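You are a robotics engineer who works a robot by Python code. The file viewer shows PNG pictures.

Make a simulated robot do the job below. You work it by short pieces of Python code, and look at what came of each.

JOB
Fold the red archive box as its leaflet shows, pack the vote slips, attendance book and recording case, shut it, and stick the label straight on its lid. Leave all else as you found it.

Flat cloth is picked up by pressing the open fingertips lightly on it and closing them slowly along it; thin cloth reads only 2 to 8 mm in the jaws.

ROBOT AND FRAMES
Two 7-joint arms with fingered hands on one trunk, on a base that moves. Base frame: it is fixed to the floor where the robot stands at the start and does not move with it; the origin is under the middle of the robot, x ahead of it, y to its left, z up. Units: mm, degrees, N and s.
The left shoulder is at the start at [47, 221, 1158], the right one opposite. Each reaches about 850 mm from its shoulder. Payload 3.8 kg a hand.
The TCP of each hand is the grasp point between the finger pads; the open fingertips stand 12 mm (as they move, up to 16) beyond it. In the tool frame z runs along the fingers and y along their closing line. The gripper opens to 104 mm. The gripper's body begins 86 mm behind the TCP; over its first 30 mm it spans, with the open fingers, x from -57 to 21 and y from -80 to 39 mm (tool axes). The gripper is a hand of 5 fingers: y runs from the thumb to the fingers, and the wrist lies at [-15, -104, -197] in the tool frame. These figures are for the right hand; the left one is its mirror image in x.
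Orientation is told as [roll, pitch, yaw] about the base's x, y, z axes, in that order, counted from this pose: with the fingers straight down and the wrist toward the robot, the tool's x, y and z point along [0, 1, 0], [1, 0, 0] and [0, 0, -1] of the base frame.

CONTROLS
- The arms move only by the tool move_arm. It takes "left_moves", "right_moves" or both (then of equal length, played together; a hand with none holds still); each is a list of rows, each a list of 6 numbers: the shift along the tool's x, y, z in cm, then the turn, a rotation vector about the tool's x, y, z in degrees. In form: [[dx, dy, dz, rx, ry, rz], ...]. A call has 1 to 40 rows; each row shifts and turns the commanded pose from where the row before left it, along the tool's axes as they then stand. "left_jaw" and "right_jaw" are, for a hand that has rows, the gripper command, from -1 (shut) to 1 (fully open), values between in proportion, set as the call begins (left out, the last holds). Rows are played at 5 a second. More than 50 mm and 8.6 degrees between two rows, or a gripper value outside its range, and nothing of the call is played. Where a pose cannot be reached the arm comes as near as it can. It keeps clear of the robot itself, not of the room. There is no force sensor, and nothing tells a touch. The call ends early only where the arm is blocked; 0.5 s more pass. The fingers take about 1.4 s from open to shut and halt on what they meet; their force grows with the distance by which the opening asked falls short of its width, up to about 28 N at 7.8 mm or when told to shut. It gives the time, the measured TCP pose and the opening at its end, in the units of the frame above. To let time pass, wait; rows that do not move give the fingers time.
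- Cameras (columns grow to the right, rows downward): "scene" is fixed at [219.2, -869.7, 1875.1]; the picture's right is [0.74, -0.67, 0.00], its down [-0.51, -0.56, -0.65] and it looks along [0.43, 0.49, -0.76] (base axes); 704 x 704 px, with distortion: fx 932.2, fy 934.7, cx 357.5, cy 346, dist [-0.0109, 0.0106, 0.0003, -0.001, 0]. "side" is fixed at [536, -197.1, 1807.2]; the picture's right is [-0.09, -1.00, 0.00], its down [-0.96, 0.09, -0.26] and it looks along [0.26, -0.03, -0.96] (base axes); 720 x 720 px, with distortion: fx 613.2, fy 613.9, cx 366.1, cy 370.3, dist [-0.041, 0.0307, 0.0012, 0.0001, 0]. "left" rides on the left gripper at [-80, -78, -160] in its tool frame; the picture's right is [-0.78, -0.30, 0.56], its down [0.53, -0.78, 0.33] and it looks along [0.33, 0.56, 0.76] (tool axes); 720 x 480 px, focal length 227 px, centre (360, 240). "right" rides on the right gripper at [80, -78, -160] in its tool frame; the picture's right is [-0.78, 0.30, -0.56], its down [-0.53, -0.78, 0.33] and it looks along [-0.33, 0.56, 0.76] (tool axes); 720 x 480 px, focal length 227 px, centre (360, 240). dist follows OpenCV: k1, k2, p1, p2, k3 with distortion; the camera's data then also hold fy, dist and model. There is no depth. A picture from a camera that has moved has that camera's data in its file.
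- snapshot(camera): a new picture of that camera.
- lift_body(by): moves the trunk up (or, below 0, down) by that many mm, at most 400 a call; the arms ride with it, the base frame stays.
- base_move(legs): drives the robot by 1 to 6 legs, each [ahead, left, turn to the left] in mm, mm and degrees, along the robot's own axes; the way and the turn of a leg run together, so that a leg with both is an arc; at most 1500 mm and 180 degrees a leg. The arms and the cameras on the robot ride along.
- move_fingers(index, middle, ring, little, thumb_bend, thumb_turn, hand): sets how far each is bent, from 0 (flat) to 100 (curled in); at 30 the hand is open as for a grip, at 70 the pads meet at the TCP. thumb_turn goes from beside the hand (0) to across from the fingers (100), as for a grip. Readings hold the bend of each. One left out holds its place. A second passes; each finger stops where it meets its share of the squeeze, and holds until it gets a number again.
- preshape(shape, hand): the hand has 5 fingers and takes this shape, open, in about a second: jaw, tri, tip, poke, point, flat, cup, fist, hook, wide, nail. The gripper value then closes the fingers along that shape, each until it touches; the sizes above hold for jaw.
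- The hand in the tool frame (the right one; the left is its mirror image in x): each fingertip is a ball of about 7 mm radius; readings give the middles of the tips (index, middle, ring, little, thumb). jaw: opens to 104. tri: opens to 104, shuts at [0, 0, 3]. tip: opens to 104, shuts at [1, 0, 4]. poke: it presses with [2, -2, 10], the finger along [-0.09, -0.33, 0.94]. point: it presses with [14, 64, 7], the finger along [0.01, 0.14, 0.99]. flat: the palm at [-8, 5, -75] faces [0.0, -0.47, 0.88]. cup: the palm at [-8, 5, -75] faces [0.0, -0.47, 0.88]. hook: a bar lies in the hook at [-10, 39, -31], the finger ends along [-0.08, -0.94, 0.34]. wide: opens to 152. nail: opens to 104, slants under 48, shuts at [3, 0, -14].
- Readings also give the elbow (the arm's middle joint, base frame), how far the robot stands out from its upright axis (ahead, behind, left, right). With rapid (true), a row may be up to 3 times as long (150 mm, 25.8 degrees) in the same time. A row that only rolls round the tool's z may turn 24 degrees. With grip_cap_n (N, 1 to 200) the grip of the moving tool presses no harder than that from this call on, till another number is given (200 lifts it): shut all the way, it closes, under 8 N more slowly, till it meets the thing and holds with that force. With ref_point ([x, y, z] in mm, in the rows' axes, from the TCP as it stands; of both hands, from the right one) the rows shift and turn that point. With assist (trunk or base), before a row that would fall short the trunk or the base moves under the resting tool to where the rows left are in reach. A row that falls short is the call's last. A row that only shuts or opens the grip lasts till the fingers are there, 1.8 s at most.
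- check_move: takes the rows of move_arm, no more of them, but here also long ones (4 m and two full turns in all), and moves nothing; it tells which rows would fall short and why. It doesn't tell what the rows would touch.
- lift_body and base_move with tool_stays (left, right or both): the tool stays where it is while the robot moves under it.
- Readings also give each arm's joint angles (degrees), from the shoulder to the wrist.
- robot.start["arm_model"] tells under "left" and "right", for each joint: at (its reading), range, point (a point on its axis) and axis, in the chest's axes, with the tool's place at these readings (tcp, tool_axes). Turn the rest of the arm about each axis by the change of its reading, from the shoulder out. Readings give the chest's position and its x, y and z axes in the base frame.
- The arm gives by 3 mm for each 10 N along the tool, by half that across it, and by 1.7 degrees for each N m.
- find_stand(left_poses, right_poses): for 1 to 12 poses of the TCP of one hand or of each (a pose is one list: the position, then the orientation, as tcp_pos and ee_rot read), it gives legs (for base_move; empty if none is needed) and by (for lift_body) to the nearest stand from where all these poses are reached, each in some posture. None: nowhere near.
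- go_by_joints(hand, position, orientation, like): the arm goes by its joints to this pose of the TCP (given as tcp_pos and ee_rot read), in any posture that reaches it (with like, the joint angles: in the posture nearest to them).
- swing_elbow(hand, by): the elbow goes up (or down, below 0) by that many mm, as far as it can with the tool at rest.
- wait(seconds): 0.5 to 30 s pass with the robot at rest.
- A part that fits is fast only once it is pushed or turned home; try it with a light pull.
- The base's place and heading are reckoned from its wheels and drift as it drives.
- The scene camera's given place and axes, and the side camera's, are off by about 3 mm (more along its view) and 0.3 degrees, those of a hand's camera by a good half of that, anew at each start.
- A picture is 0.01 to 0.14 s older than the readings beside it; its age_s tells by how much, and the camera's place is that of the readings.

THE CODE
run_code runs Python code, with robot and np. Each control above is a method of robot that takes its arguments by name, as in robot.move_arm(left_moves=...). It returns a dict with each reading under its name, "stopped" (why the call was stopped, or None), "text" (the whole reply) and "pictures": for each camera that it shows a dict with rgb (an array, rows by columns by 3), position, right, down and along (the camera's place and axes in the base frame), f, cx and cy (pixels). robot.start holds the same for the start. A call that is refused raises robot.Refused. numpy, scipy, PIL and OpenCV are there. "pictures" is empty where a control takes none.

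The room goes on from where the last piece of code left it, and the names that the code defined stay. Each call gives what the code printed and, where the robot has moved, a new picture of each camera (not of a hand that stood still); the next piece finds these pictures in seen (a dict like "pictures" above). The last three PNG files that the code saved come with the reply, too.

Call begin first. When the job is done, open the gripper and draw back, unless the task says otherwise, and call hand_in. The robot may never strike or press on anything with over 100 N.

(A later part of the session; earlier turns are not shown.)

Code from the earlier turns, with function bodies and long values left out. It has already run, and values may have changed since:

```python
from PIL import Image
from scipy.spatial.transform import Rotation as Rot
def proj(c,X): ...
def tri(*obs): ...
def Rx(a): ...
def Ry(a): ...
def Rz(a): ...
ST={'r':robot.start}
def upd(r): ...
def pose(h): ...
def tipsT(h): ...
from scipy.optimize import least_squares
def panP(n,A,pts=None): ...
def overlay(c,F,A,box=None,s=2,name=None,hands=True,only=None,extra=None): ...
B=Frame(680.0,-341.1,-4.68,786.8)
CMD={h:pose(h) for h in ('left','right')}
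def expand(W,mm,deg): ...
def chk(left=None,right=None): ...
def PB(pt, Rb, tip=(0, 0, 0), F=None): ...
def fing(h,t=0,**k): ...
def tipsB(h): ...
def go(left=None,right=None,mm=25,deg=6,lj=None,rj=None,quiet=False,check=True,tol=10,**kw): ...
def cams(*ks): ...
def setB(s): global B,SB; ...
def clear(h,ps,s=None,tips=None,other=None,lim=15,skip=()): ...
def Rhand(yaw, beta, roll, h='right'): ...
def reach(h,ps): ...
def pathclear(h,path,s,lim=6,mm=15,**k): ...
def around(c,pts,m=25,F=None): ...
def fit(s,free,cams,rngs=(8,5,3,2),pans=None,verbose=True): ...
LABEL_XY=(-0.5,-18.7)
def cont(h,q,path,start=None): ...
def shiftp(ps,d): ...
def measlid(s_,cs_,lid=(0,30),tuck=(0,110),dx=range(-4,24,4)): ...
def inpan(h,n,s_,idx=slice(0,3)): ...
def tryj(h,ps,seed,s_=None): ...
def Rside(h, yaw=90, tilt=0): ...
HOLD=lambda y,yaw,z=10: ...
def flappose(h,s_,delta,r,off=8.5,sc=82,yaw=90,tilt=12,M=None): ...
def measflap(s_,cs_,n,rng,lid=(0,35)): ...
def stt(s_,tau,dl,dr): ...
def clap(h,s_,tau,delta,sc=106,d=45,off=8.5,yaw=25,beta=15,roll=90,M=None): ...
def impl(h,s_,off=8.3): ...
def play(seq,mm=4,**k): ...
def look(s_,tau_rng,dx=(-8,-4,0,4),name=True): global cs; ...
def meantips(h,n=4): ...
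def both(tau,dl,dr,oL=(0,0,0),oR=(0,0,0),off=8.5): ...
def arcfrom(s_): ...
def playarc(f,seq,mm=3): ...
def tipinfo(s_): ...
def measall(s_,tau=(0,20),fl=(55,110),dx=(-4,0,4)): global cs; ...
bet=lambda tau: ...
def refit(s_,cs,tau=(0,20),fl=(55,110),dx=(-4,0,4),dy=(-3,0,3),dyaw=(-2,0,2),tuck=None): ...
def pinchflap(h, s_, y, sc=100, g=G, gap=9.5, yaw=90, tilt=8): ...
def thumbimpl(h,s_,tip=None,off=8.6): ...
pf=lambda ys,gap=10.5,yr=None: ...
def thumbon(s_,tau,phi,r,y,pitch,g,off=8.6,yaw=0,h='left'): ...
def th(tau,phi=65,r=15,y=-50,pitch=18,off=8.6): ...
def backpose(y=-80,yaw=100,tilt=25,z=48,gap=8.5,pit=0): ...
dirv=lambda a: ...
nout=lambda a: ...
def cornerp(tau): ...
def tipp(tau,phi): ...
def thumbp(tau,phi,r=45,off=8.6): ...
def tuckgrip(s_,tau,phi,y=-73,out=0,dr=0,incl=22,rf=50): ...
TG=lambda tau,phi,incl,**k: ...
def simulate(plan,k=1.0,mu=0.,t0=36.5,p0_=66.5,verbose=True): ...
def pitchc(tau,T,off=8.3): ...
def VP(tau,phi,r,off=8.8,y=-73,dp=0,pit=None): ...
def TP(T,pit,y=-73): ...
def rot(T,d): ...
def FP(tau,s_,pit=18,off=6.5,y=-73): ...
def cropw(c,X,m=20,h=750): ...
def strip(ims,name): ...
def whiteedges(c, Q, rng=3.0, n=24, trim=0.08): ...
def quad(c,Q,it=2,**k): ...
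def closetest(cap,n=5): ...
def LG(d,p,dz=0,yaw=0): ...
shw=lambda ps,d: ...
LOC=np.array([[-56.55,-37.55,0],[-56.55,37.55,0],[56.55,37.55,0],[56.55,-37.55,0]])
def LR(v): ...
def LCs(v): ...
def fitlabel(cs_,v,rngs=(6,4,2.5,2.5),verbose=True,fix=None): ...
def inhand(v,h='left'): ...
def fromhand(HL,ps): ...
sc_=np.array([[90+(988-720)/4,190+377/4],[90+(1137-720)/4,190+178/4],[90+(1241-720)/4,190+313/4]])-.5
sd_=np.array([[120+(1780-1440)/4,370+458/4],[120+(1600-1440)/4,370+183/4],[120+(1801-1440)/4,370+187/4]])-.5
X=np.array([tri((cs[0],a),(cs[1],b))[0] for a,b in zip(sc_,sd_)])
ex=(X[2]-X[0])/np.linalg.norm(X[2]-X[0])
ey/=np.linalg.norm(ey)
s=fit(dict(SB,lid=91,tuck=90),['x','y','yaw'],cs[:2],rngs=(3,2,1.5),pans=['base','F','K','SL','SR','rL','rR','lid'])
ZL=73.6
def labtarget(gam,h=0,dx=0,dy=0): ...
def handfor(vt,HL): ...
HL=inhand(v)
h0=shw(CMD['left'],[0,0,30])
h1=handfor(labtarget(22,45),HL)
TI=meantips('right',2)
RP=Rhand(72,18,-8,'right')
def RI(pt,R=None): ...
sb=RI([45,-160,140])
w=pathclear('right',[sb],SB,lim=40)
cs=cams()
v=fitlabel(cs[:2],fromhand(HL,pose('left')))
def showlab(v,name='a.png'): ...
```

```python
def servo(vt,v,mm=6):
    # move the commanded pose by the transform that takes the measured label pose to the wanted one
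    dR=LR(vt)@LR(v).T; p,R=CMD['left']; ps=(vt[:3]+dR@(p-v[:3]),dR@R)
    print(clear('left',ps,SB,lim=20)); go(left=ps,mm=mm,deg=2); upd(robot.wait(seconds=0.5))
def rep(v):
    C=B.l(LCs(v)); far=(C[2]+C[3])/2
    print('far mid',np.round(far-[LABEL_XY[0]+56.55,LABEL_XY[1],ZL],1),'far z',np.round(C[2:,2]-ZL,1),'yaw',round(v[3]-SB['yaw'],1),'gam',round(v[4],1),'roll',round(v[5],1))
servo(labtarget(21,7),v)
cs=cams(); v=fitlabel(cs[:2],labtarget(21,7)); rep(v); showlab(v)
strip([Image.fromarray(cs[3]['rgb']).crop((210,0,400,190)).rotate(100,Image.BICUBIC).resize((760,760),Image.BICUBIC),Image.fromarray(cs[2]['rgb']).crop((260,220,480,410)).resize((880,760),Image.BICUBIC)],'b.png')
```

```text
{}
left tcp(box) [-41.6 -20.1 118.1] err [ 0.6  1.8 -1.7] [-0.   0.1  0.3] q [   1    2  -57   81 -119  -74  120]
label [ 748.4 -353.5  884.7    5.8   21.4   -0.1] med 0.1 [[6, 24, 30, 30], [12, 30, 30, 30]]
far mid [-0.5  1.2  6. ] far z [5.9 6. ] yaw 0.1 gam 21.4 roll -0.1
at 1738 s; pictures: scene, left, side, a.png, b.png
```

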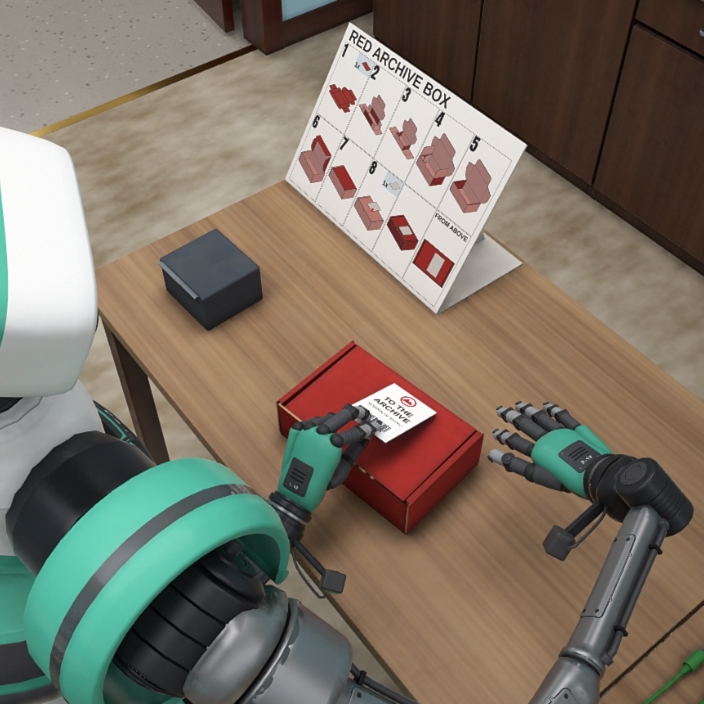

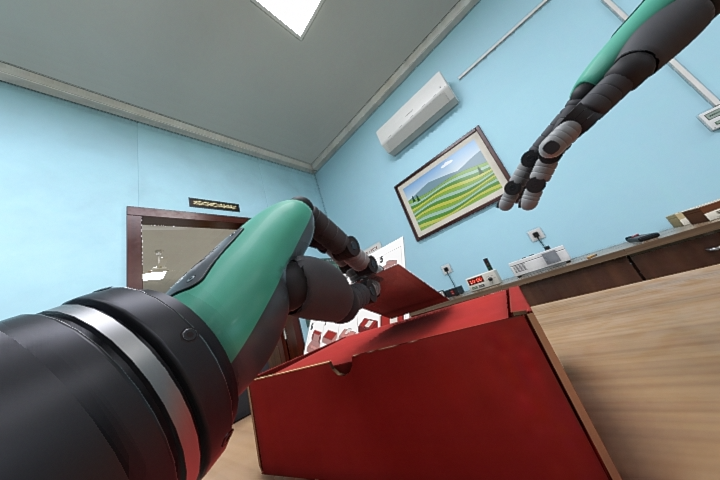

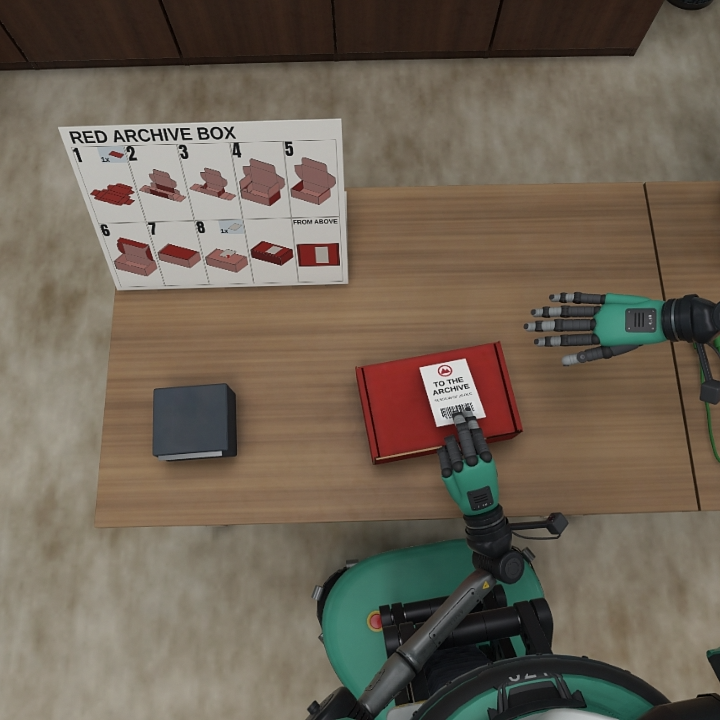

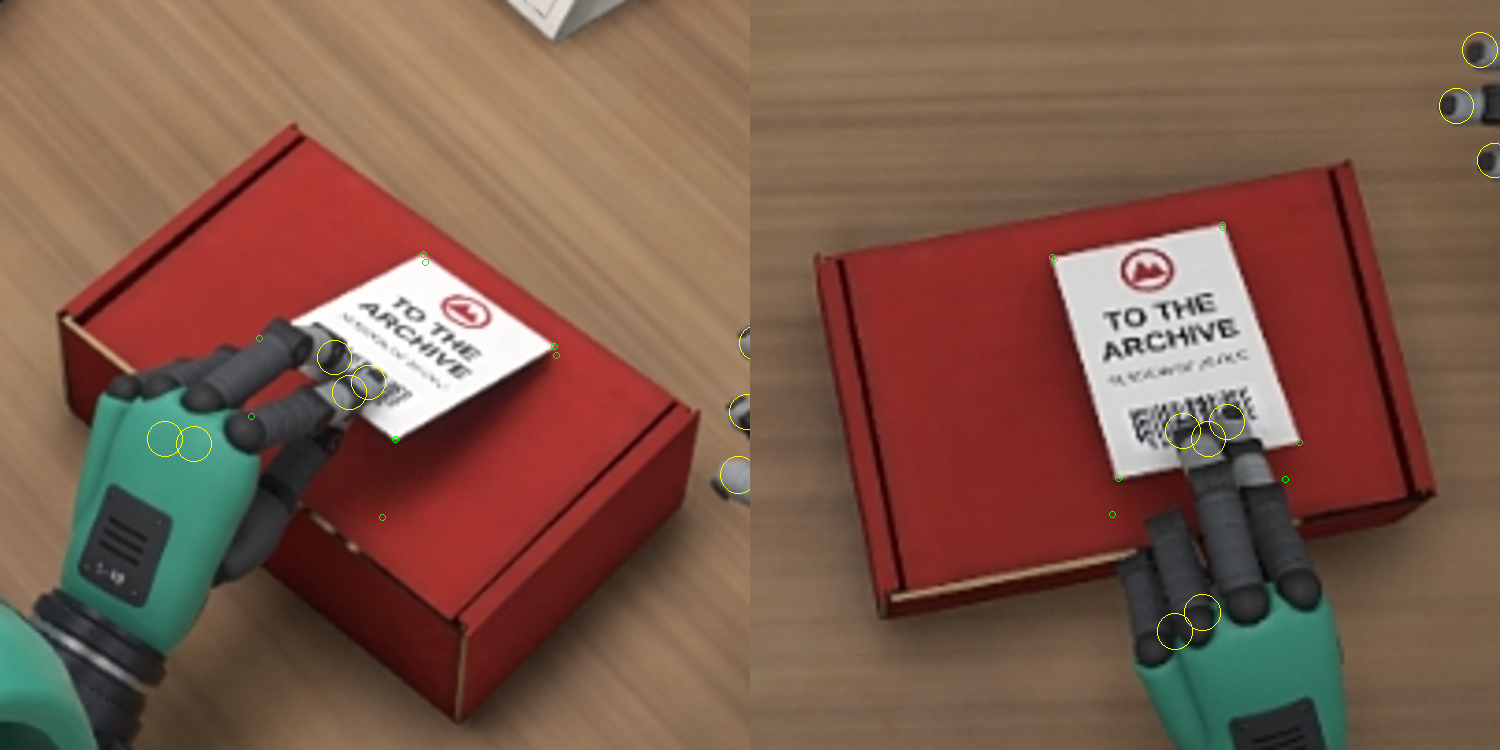

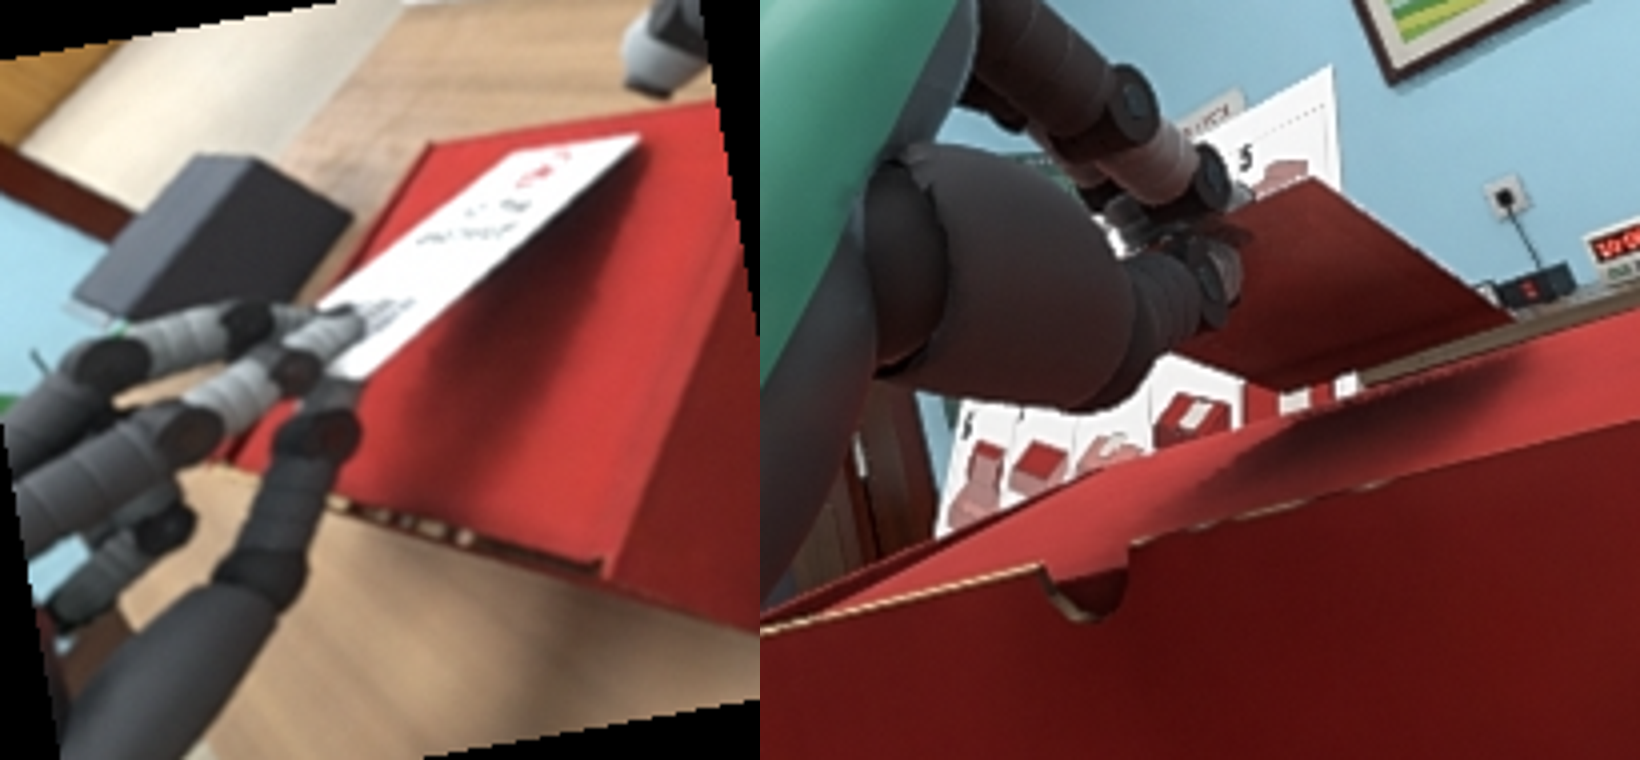

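```python
cs=cams(); v=fitlabel(cs[:2],v); rep(v); showlab(v)
```

```text
label [ 748.4 -353.5  884.7    5.8   21.4   -0.1] med 0.11 [[6, 24, 30, 30], [12, 30, 30, 30]]
far mid [-0.5  1.3  6. ] far z [5.9 6. ] yaw 0.1 gam 21.4 roll -0.1
at 1738 s; pictures: a.png
```

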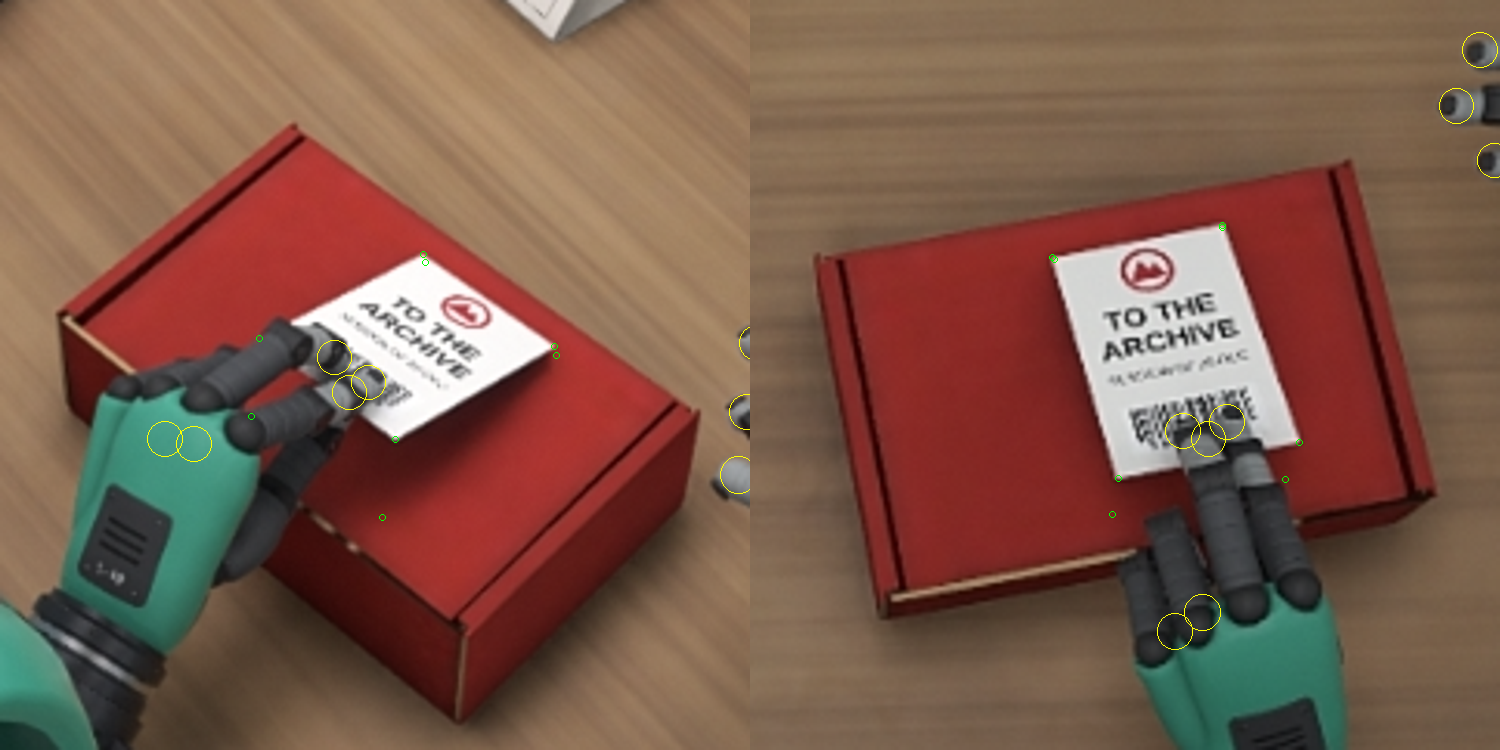

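```python
from PIL import Image
import glob, os
print(sorted(glob.glob('*.png')))
Image.fromarray(cs[0]['rgb']).resize((1056,1056),Image.LANCZOS).save('a.png')
Image.fromarray(cs[1]['rgb']).resize((1080,1080),Image.LANCZOS).save('b.png')
strip([Image.fromarray(cs[2]['rgb']),Image.fromarray(cs[3]['rgb'])],'c.png')
```

```text
['a.png', 'b.png', 'c.png']
at 1738 s; pictures: a.png, b.png, c.png
```

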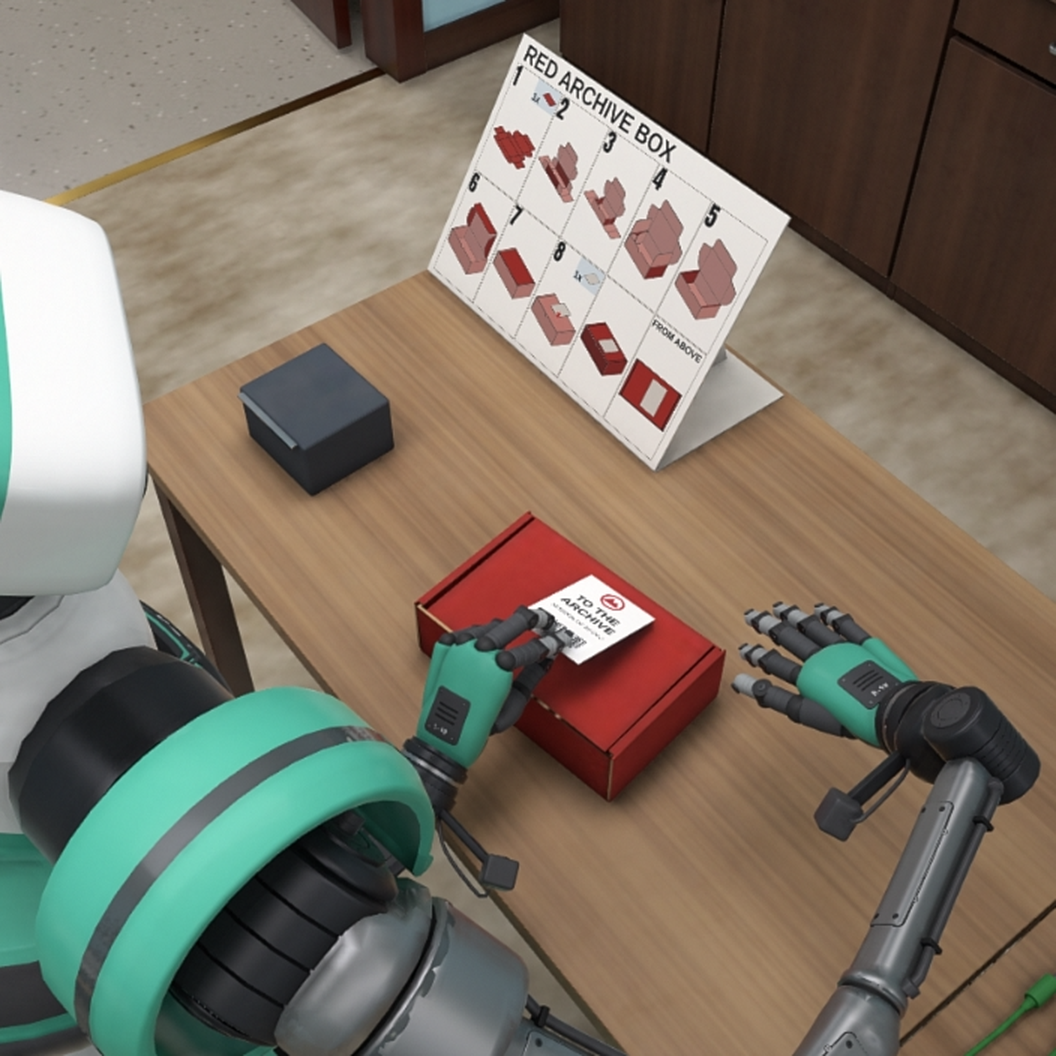

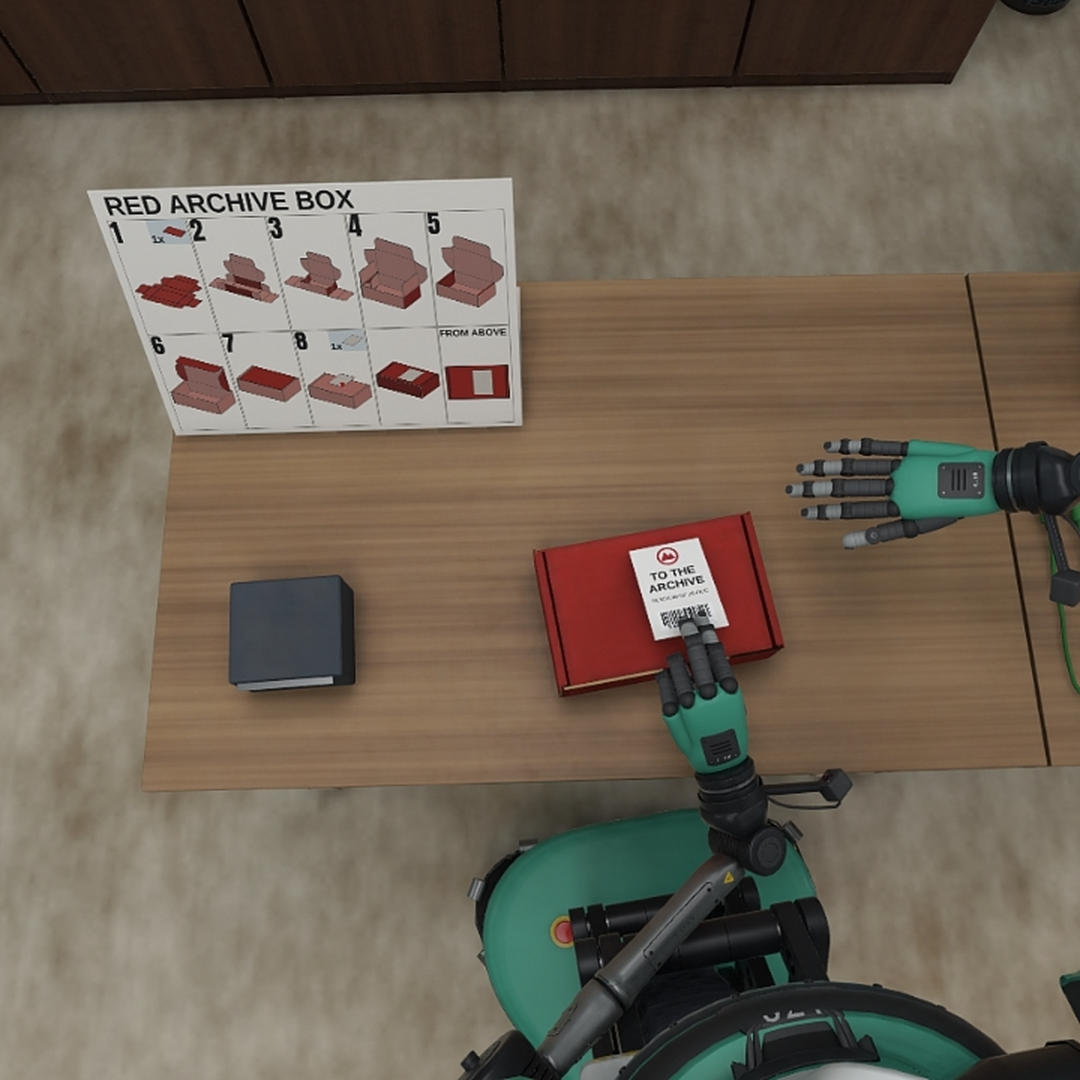

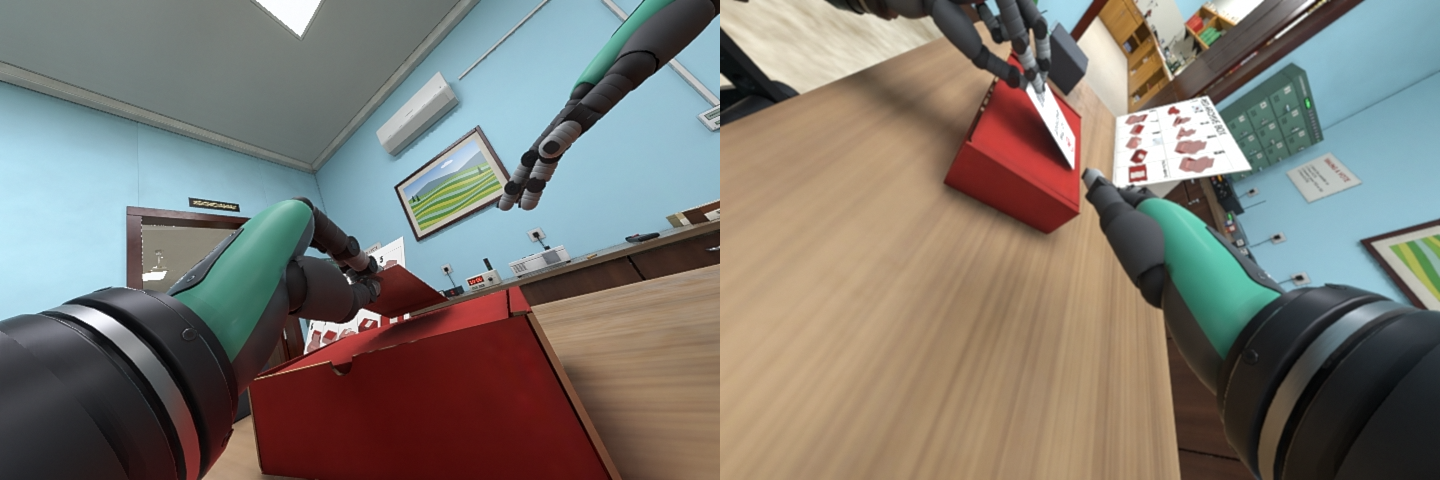

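```python
servo(labtarget(17.5,2.0),v)
cs=cams(); v=fitlabel(cs[:2],labtarget(17.5,2.0)); rep(v); showlab(v)
print(np.round(tipsB('left'),1))
strip([Image.fromarray(cs[2]['rgb'][180:420,240:600]).resize((900,600),Image.LANCZOS),Image.fromarray(cs[3]['rgb'][0:240,180:420]).resize((600,600),Image.LANCZOS)],'b.png')
```

```text
{'F': ('f4', 15.2), 'lid': ('f4', 18.3), 'tuck': ('f4', 18.3)}
left tcp(box) [-44.4 -23.6 107.3] err [-0.2 -0.7 -2.1] [-0.1 -0.1  0.4] q [   3    1  -58   74 -122  -79  125]
label [ 747.6 -354.7  878.3    5.9   17.4    0. ] med 0.11 [[6, 27, 30, 30], [13, 30, 30, 30]]
far mid [-0.1  0.1  3.3] far z [3.3 3.3] yaw 0.2 gam 17.4 roll 0.0
[[ -39.   -31.7  110.8]
 [ -39.3  -13.2  111.4]
 [-112.4   -3.4  111.7]
 [-116.8    8.3  108.2]
 [ -43.2  -24.3  101.1]]
at 1739 s; pictures: scene, left, side, a.png, b.png
```

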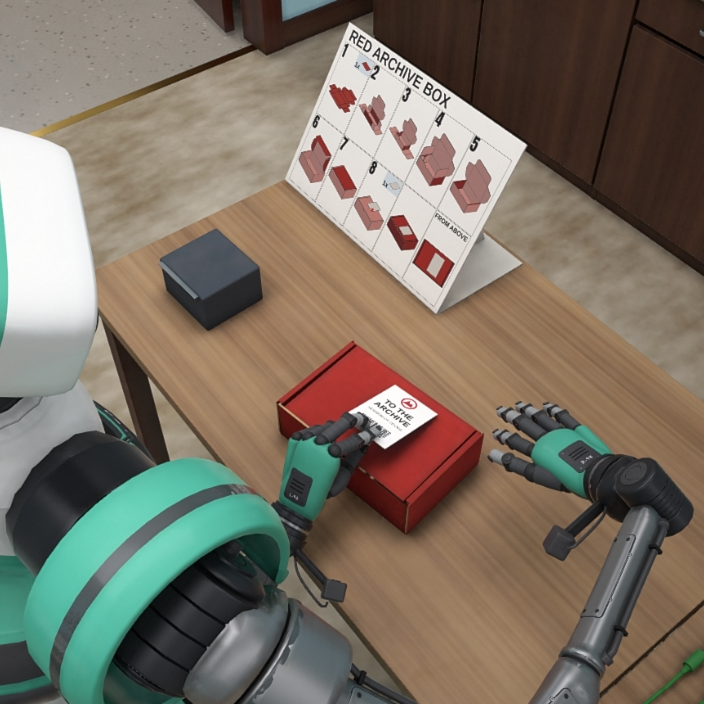

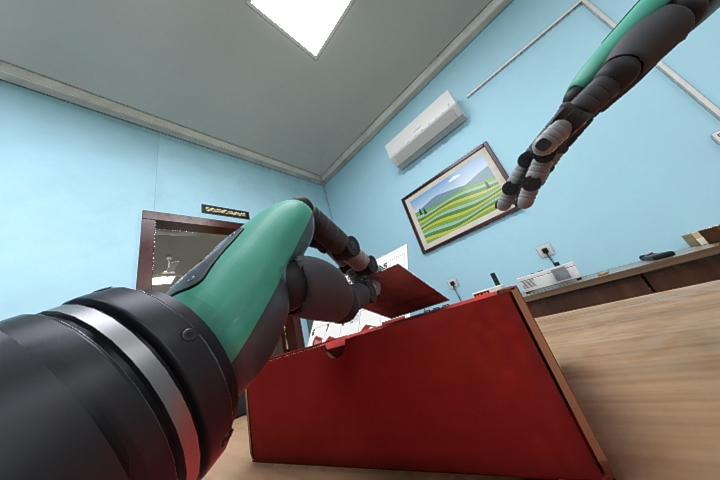

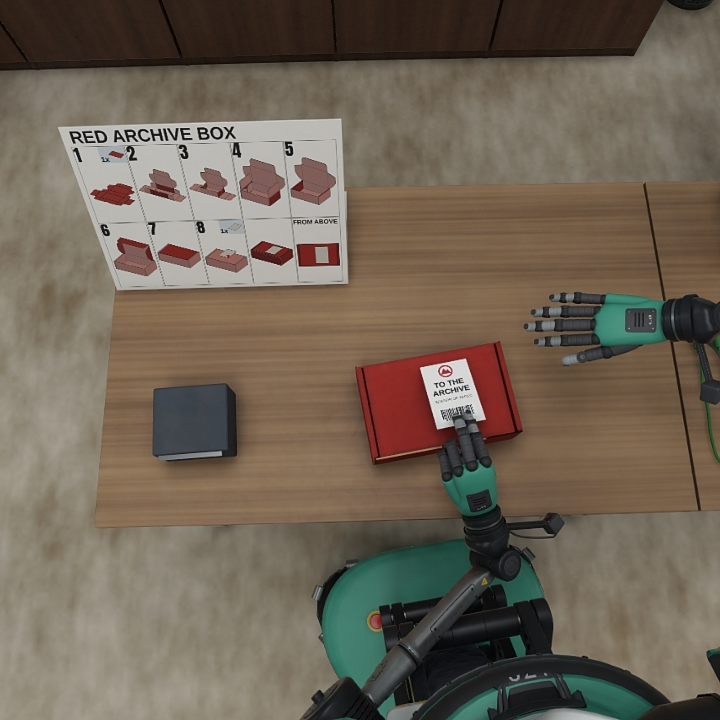

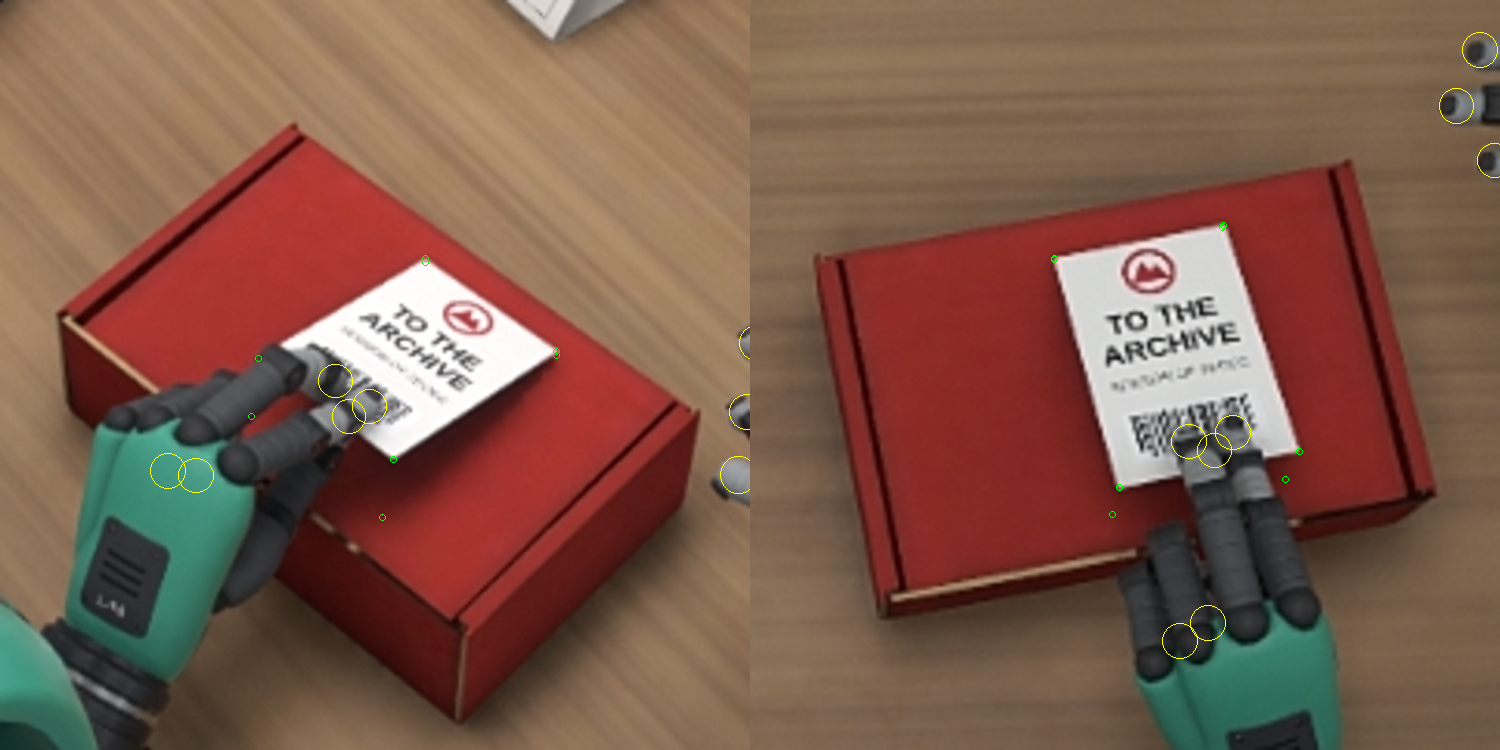

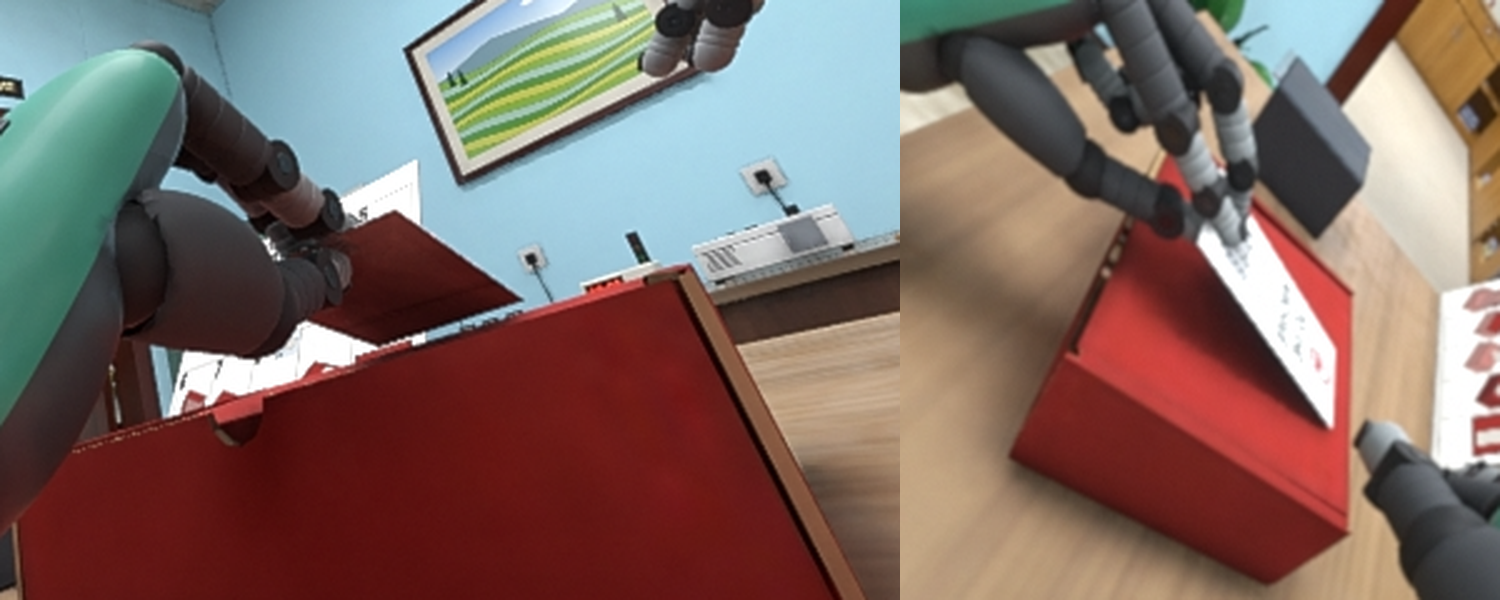

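```python
servo(labtarget(16,-1.0),v)
cs=cams(); v=fitlabel(cs[:2],labtarget(16,0)); rep(v); showlab(v)
print(np.round(tipsB('left'),1))
strip([Image.fromarray(cs[2]['rgb'][180:420,240:600]).resize((900,600),Image.LANCZOS),Image.fromarray(cs[3]['rgb'][0:240,180:420]).resize((600,600),Image.LANCZOS)],'b.png')
```

```text
{'table': ('wrist', 17.0), 'F': ('f4', 4.8), 'lid': ('f4', 7.8), 'tuck': ('f4', 7.8)}
left tcp(box) [-44.9 -21.2 101.8] err [ 0.   1.5 -1.1] [-0.2 -0.1  0.5] q [   4    0  -58   70 -123  -81  128]
label [ 747.6 -354.4  873.6    5.8   15.9    0. ] med 0.11 [[6, 27, 30, 30], [14, 30, 30, 30]]
far mid [ 0.3  0.4 -0.1] far z [-0.1 -0.1] yaw 0.1 gam 15.9 roll 0.0
[[ -39.7  -29.2  105.3]
 [ -40.   -10.6  105.8]
 [-113.1   -0.8  104.2]
 [-117.4   11.   100.6]
 [ -43.7  -21.7   95.4]]
at 1740 s; pictures: scene, left, side, a.png, b.png
```

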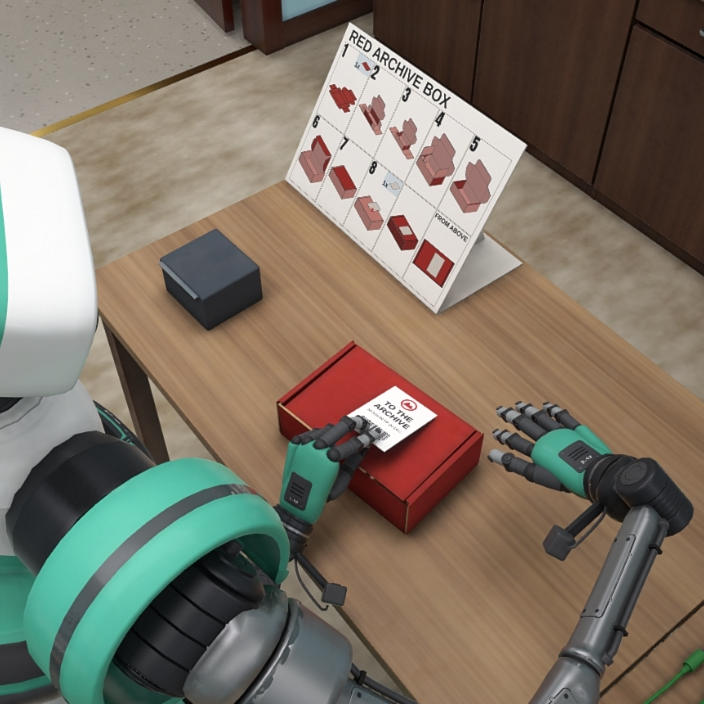

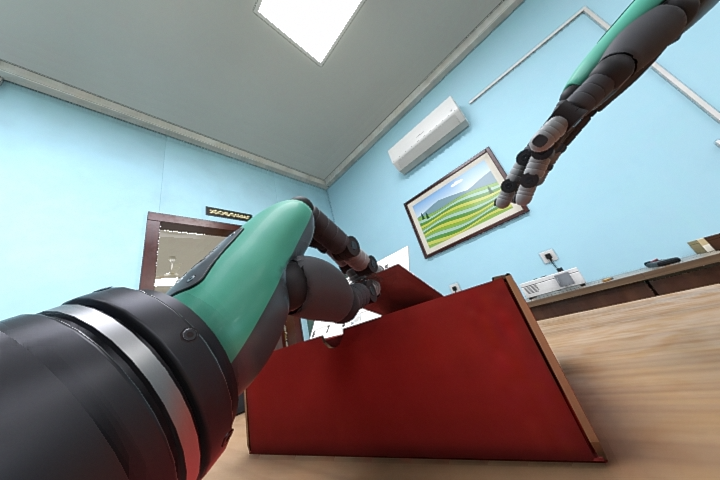

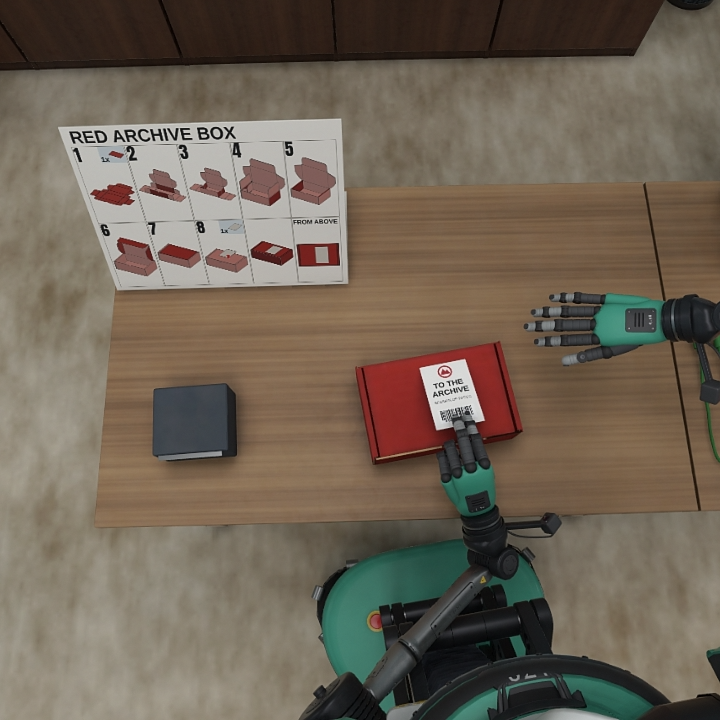

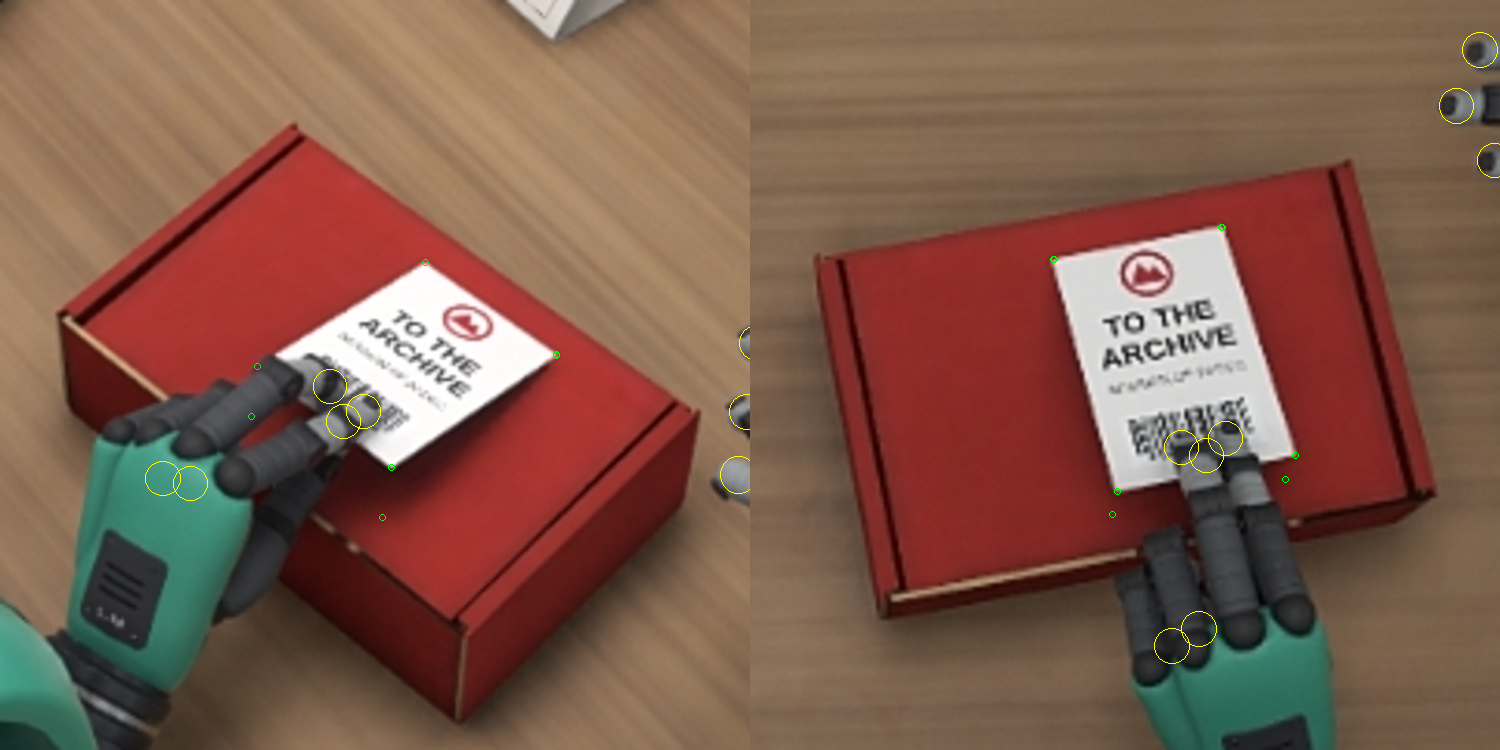

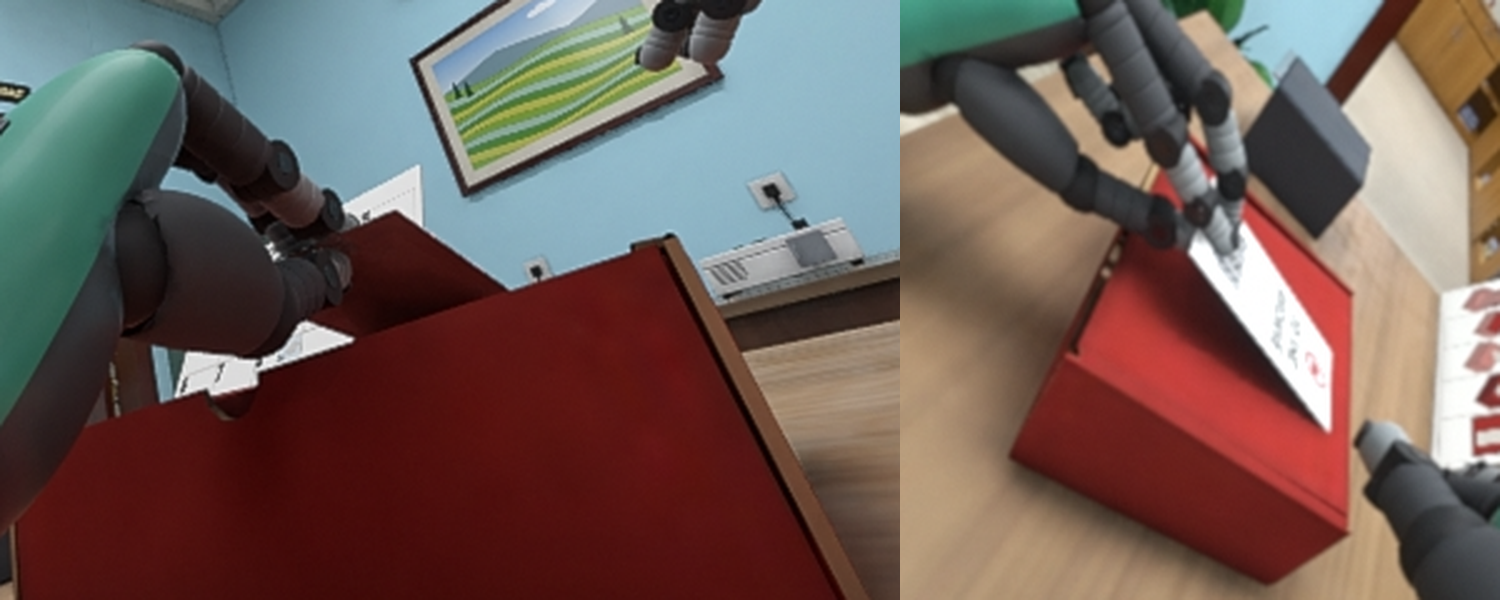

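```python
for p in ([48,-100,125],[48,-19,105],[48,-19,90]):
    print(p,clear('right',RI(p),SB,lim=25,tips=TI))
go(right=[RI([48,-100,125]),RI([48,-19,105])],mm=15)
go(right=RI([48,-19,90]),mm=6); upd(robot.wait(seconds=0.5))
print(np.round(tipsB('right'),1))
cs=cams(); v=fitlabel(cs[:2],v); rep(v); showlab(v)
strip([Image.fromarray(cs[2]['rgb'][180:420,240:600]).resize((900,600),Image.LANCZOS),Image.fromarray(cs[3]['rgb'][40:280,240:480]).resize((600,600),Image.LANCZOS)],'b.png')
```

```text
[48, -100, 125] {}
[48, -19, 105] {}
[48, -19, 90] {'K': ('tip1', 22.3), 'lid': ('tip0', 10.2)}
right tcp(box) [  37.8 -102.6   80.7] err [-0.3 -0.8  1.7] [0.1 0.  0.1] q [ 33  41 -40  91  82 -57 -59]
right tcp(box) [  37.8 -102.6   62.8] err [-0.3 -0.8 -1.2] [0.1 0.  0.1] q [ 32  40 -40  89  82 -56 -61]
[[ 47.6 -19.7  89.2]
 [ 69.7  -6.4 101.5]
 [ 89.5 -20.4 107.2]
 [102.4 -48.3 118.2]
 [  5.9 -43.6 113.5]]
label [ 747.4 -354.3  873.2    5.9   16.    -0.2] med 0.1 [[6, 27, 9, 18], [14, 30, 13, 12]]
far mid [ 0.2  0.6 -0.5] far z [-0.6 -0.4] yaw 0.2 gam 16.0 roll -0.2
at 1744 s; pictures: scene, right, side, a.png, b.png
```

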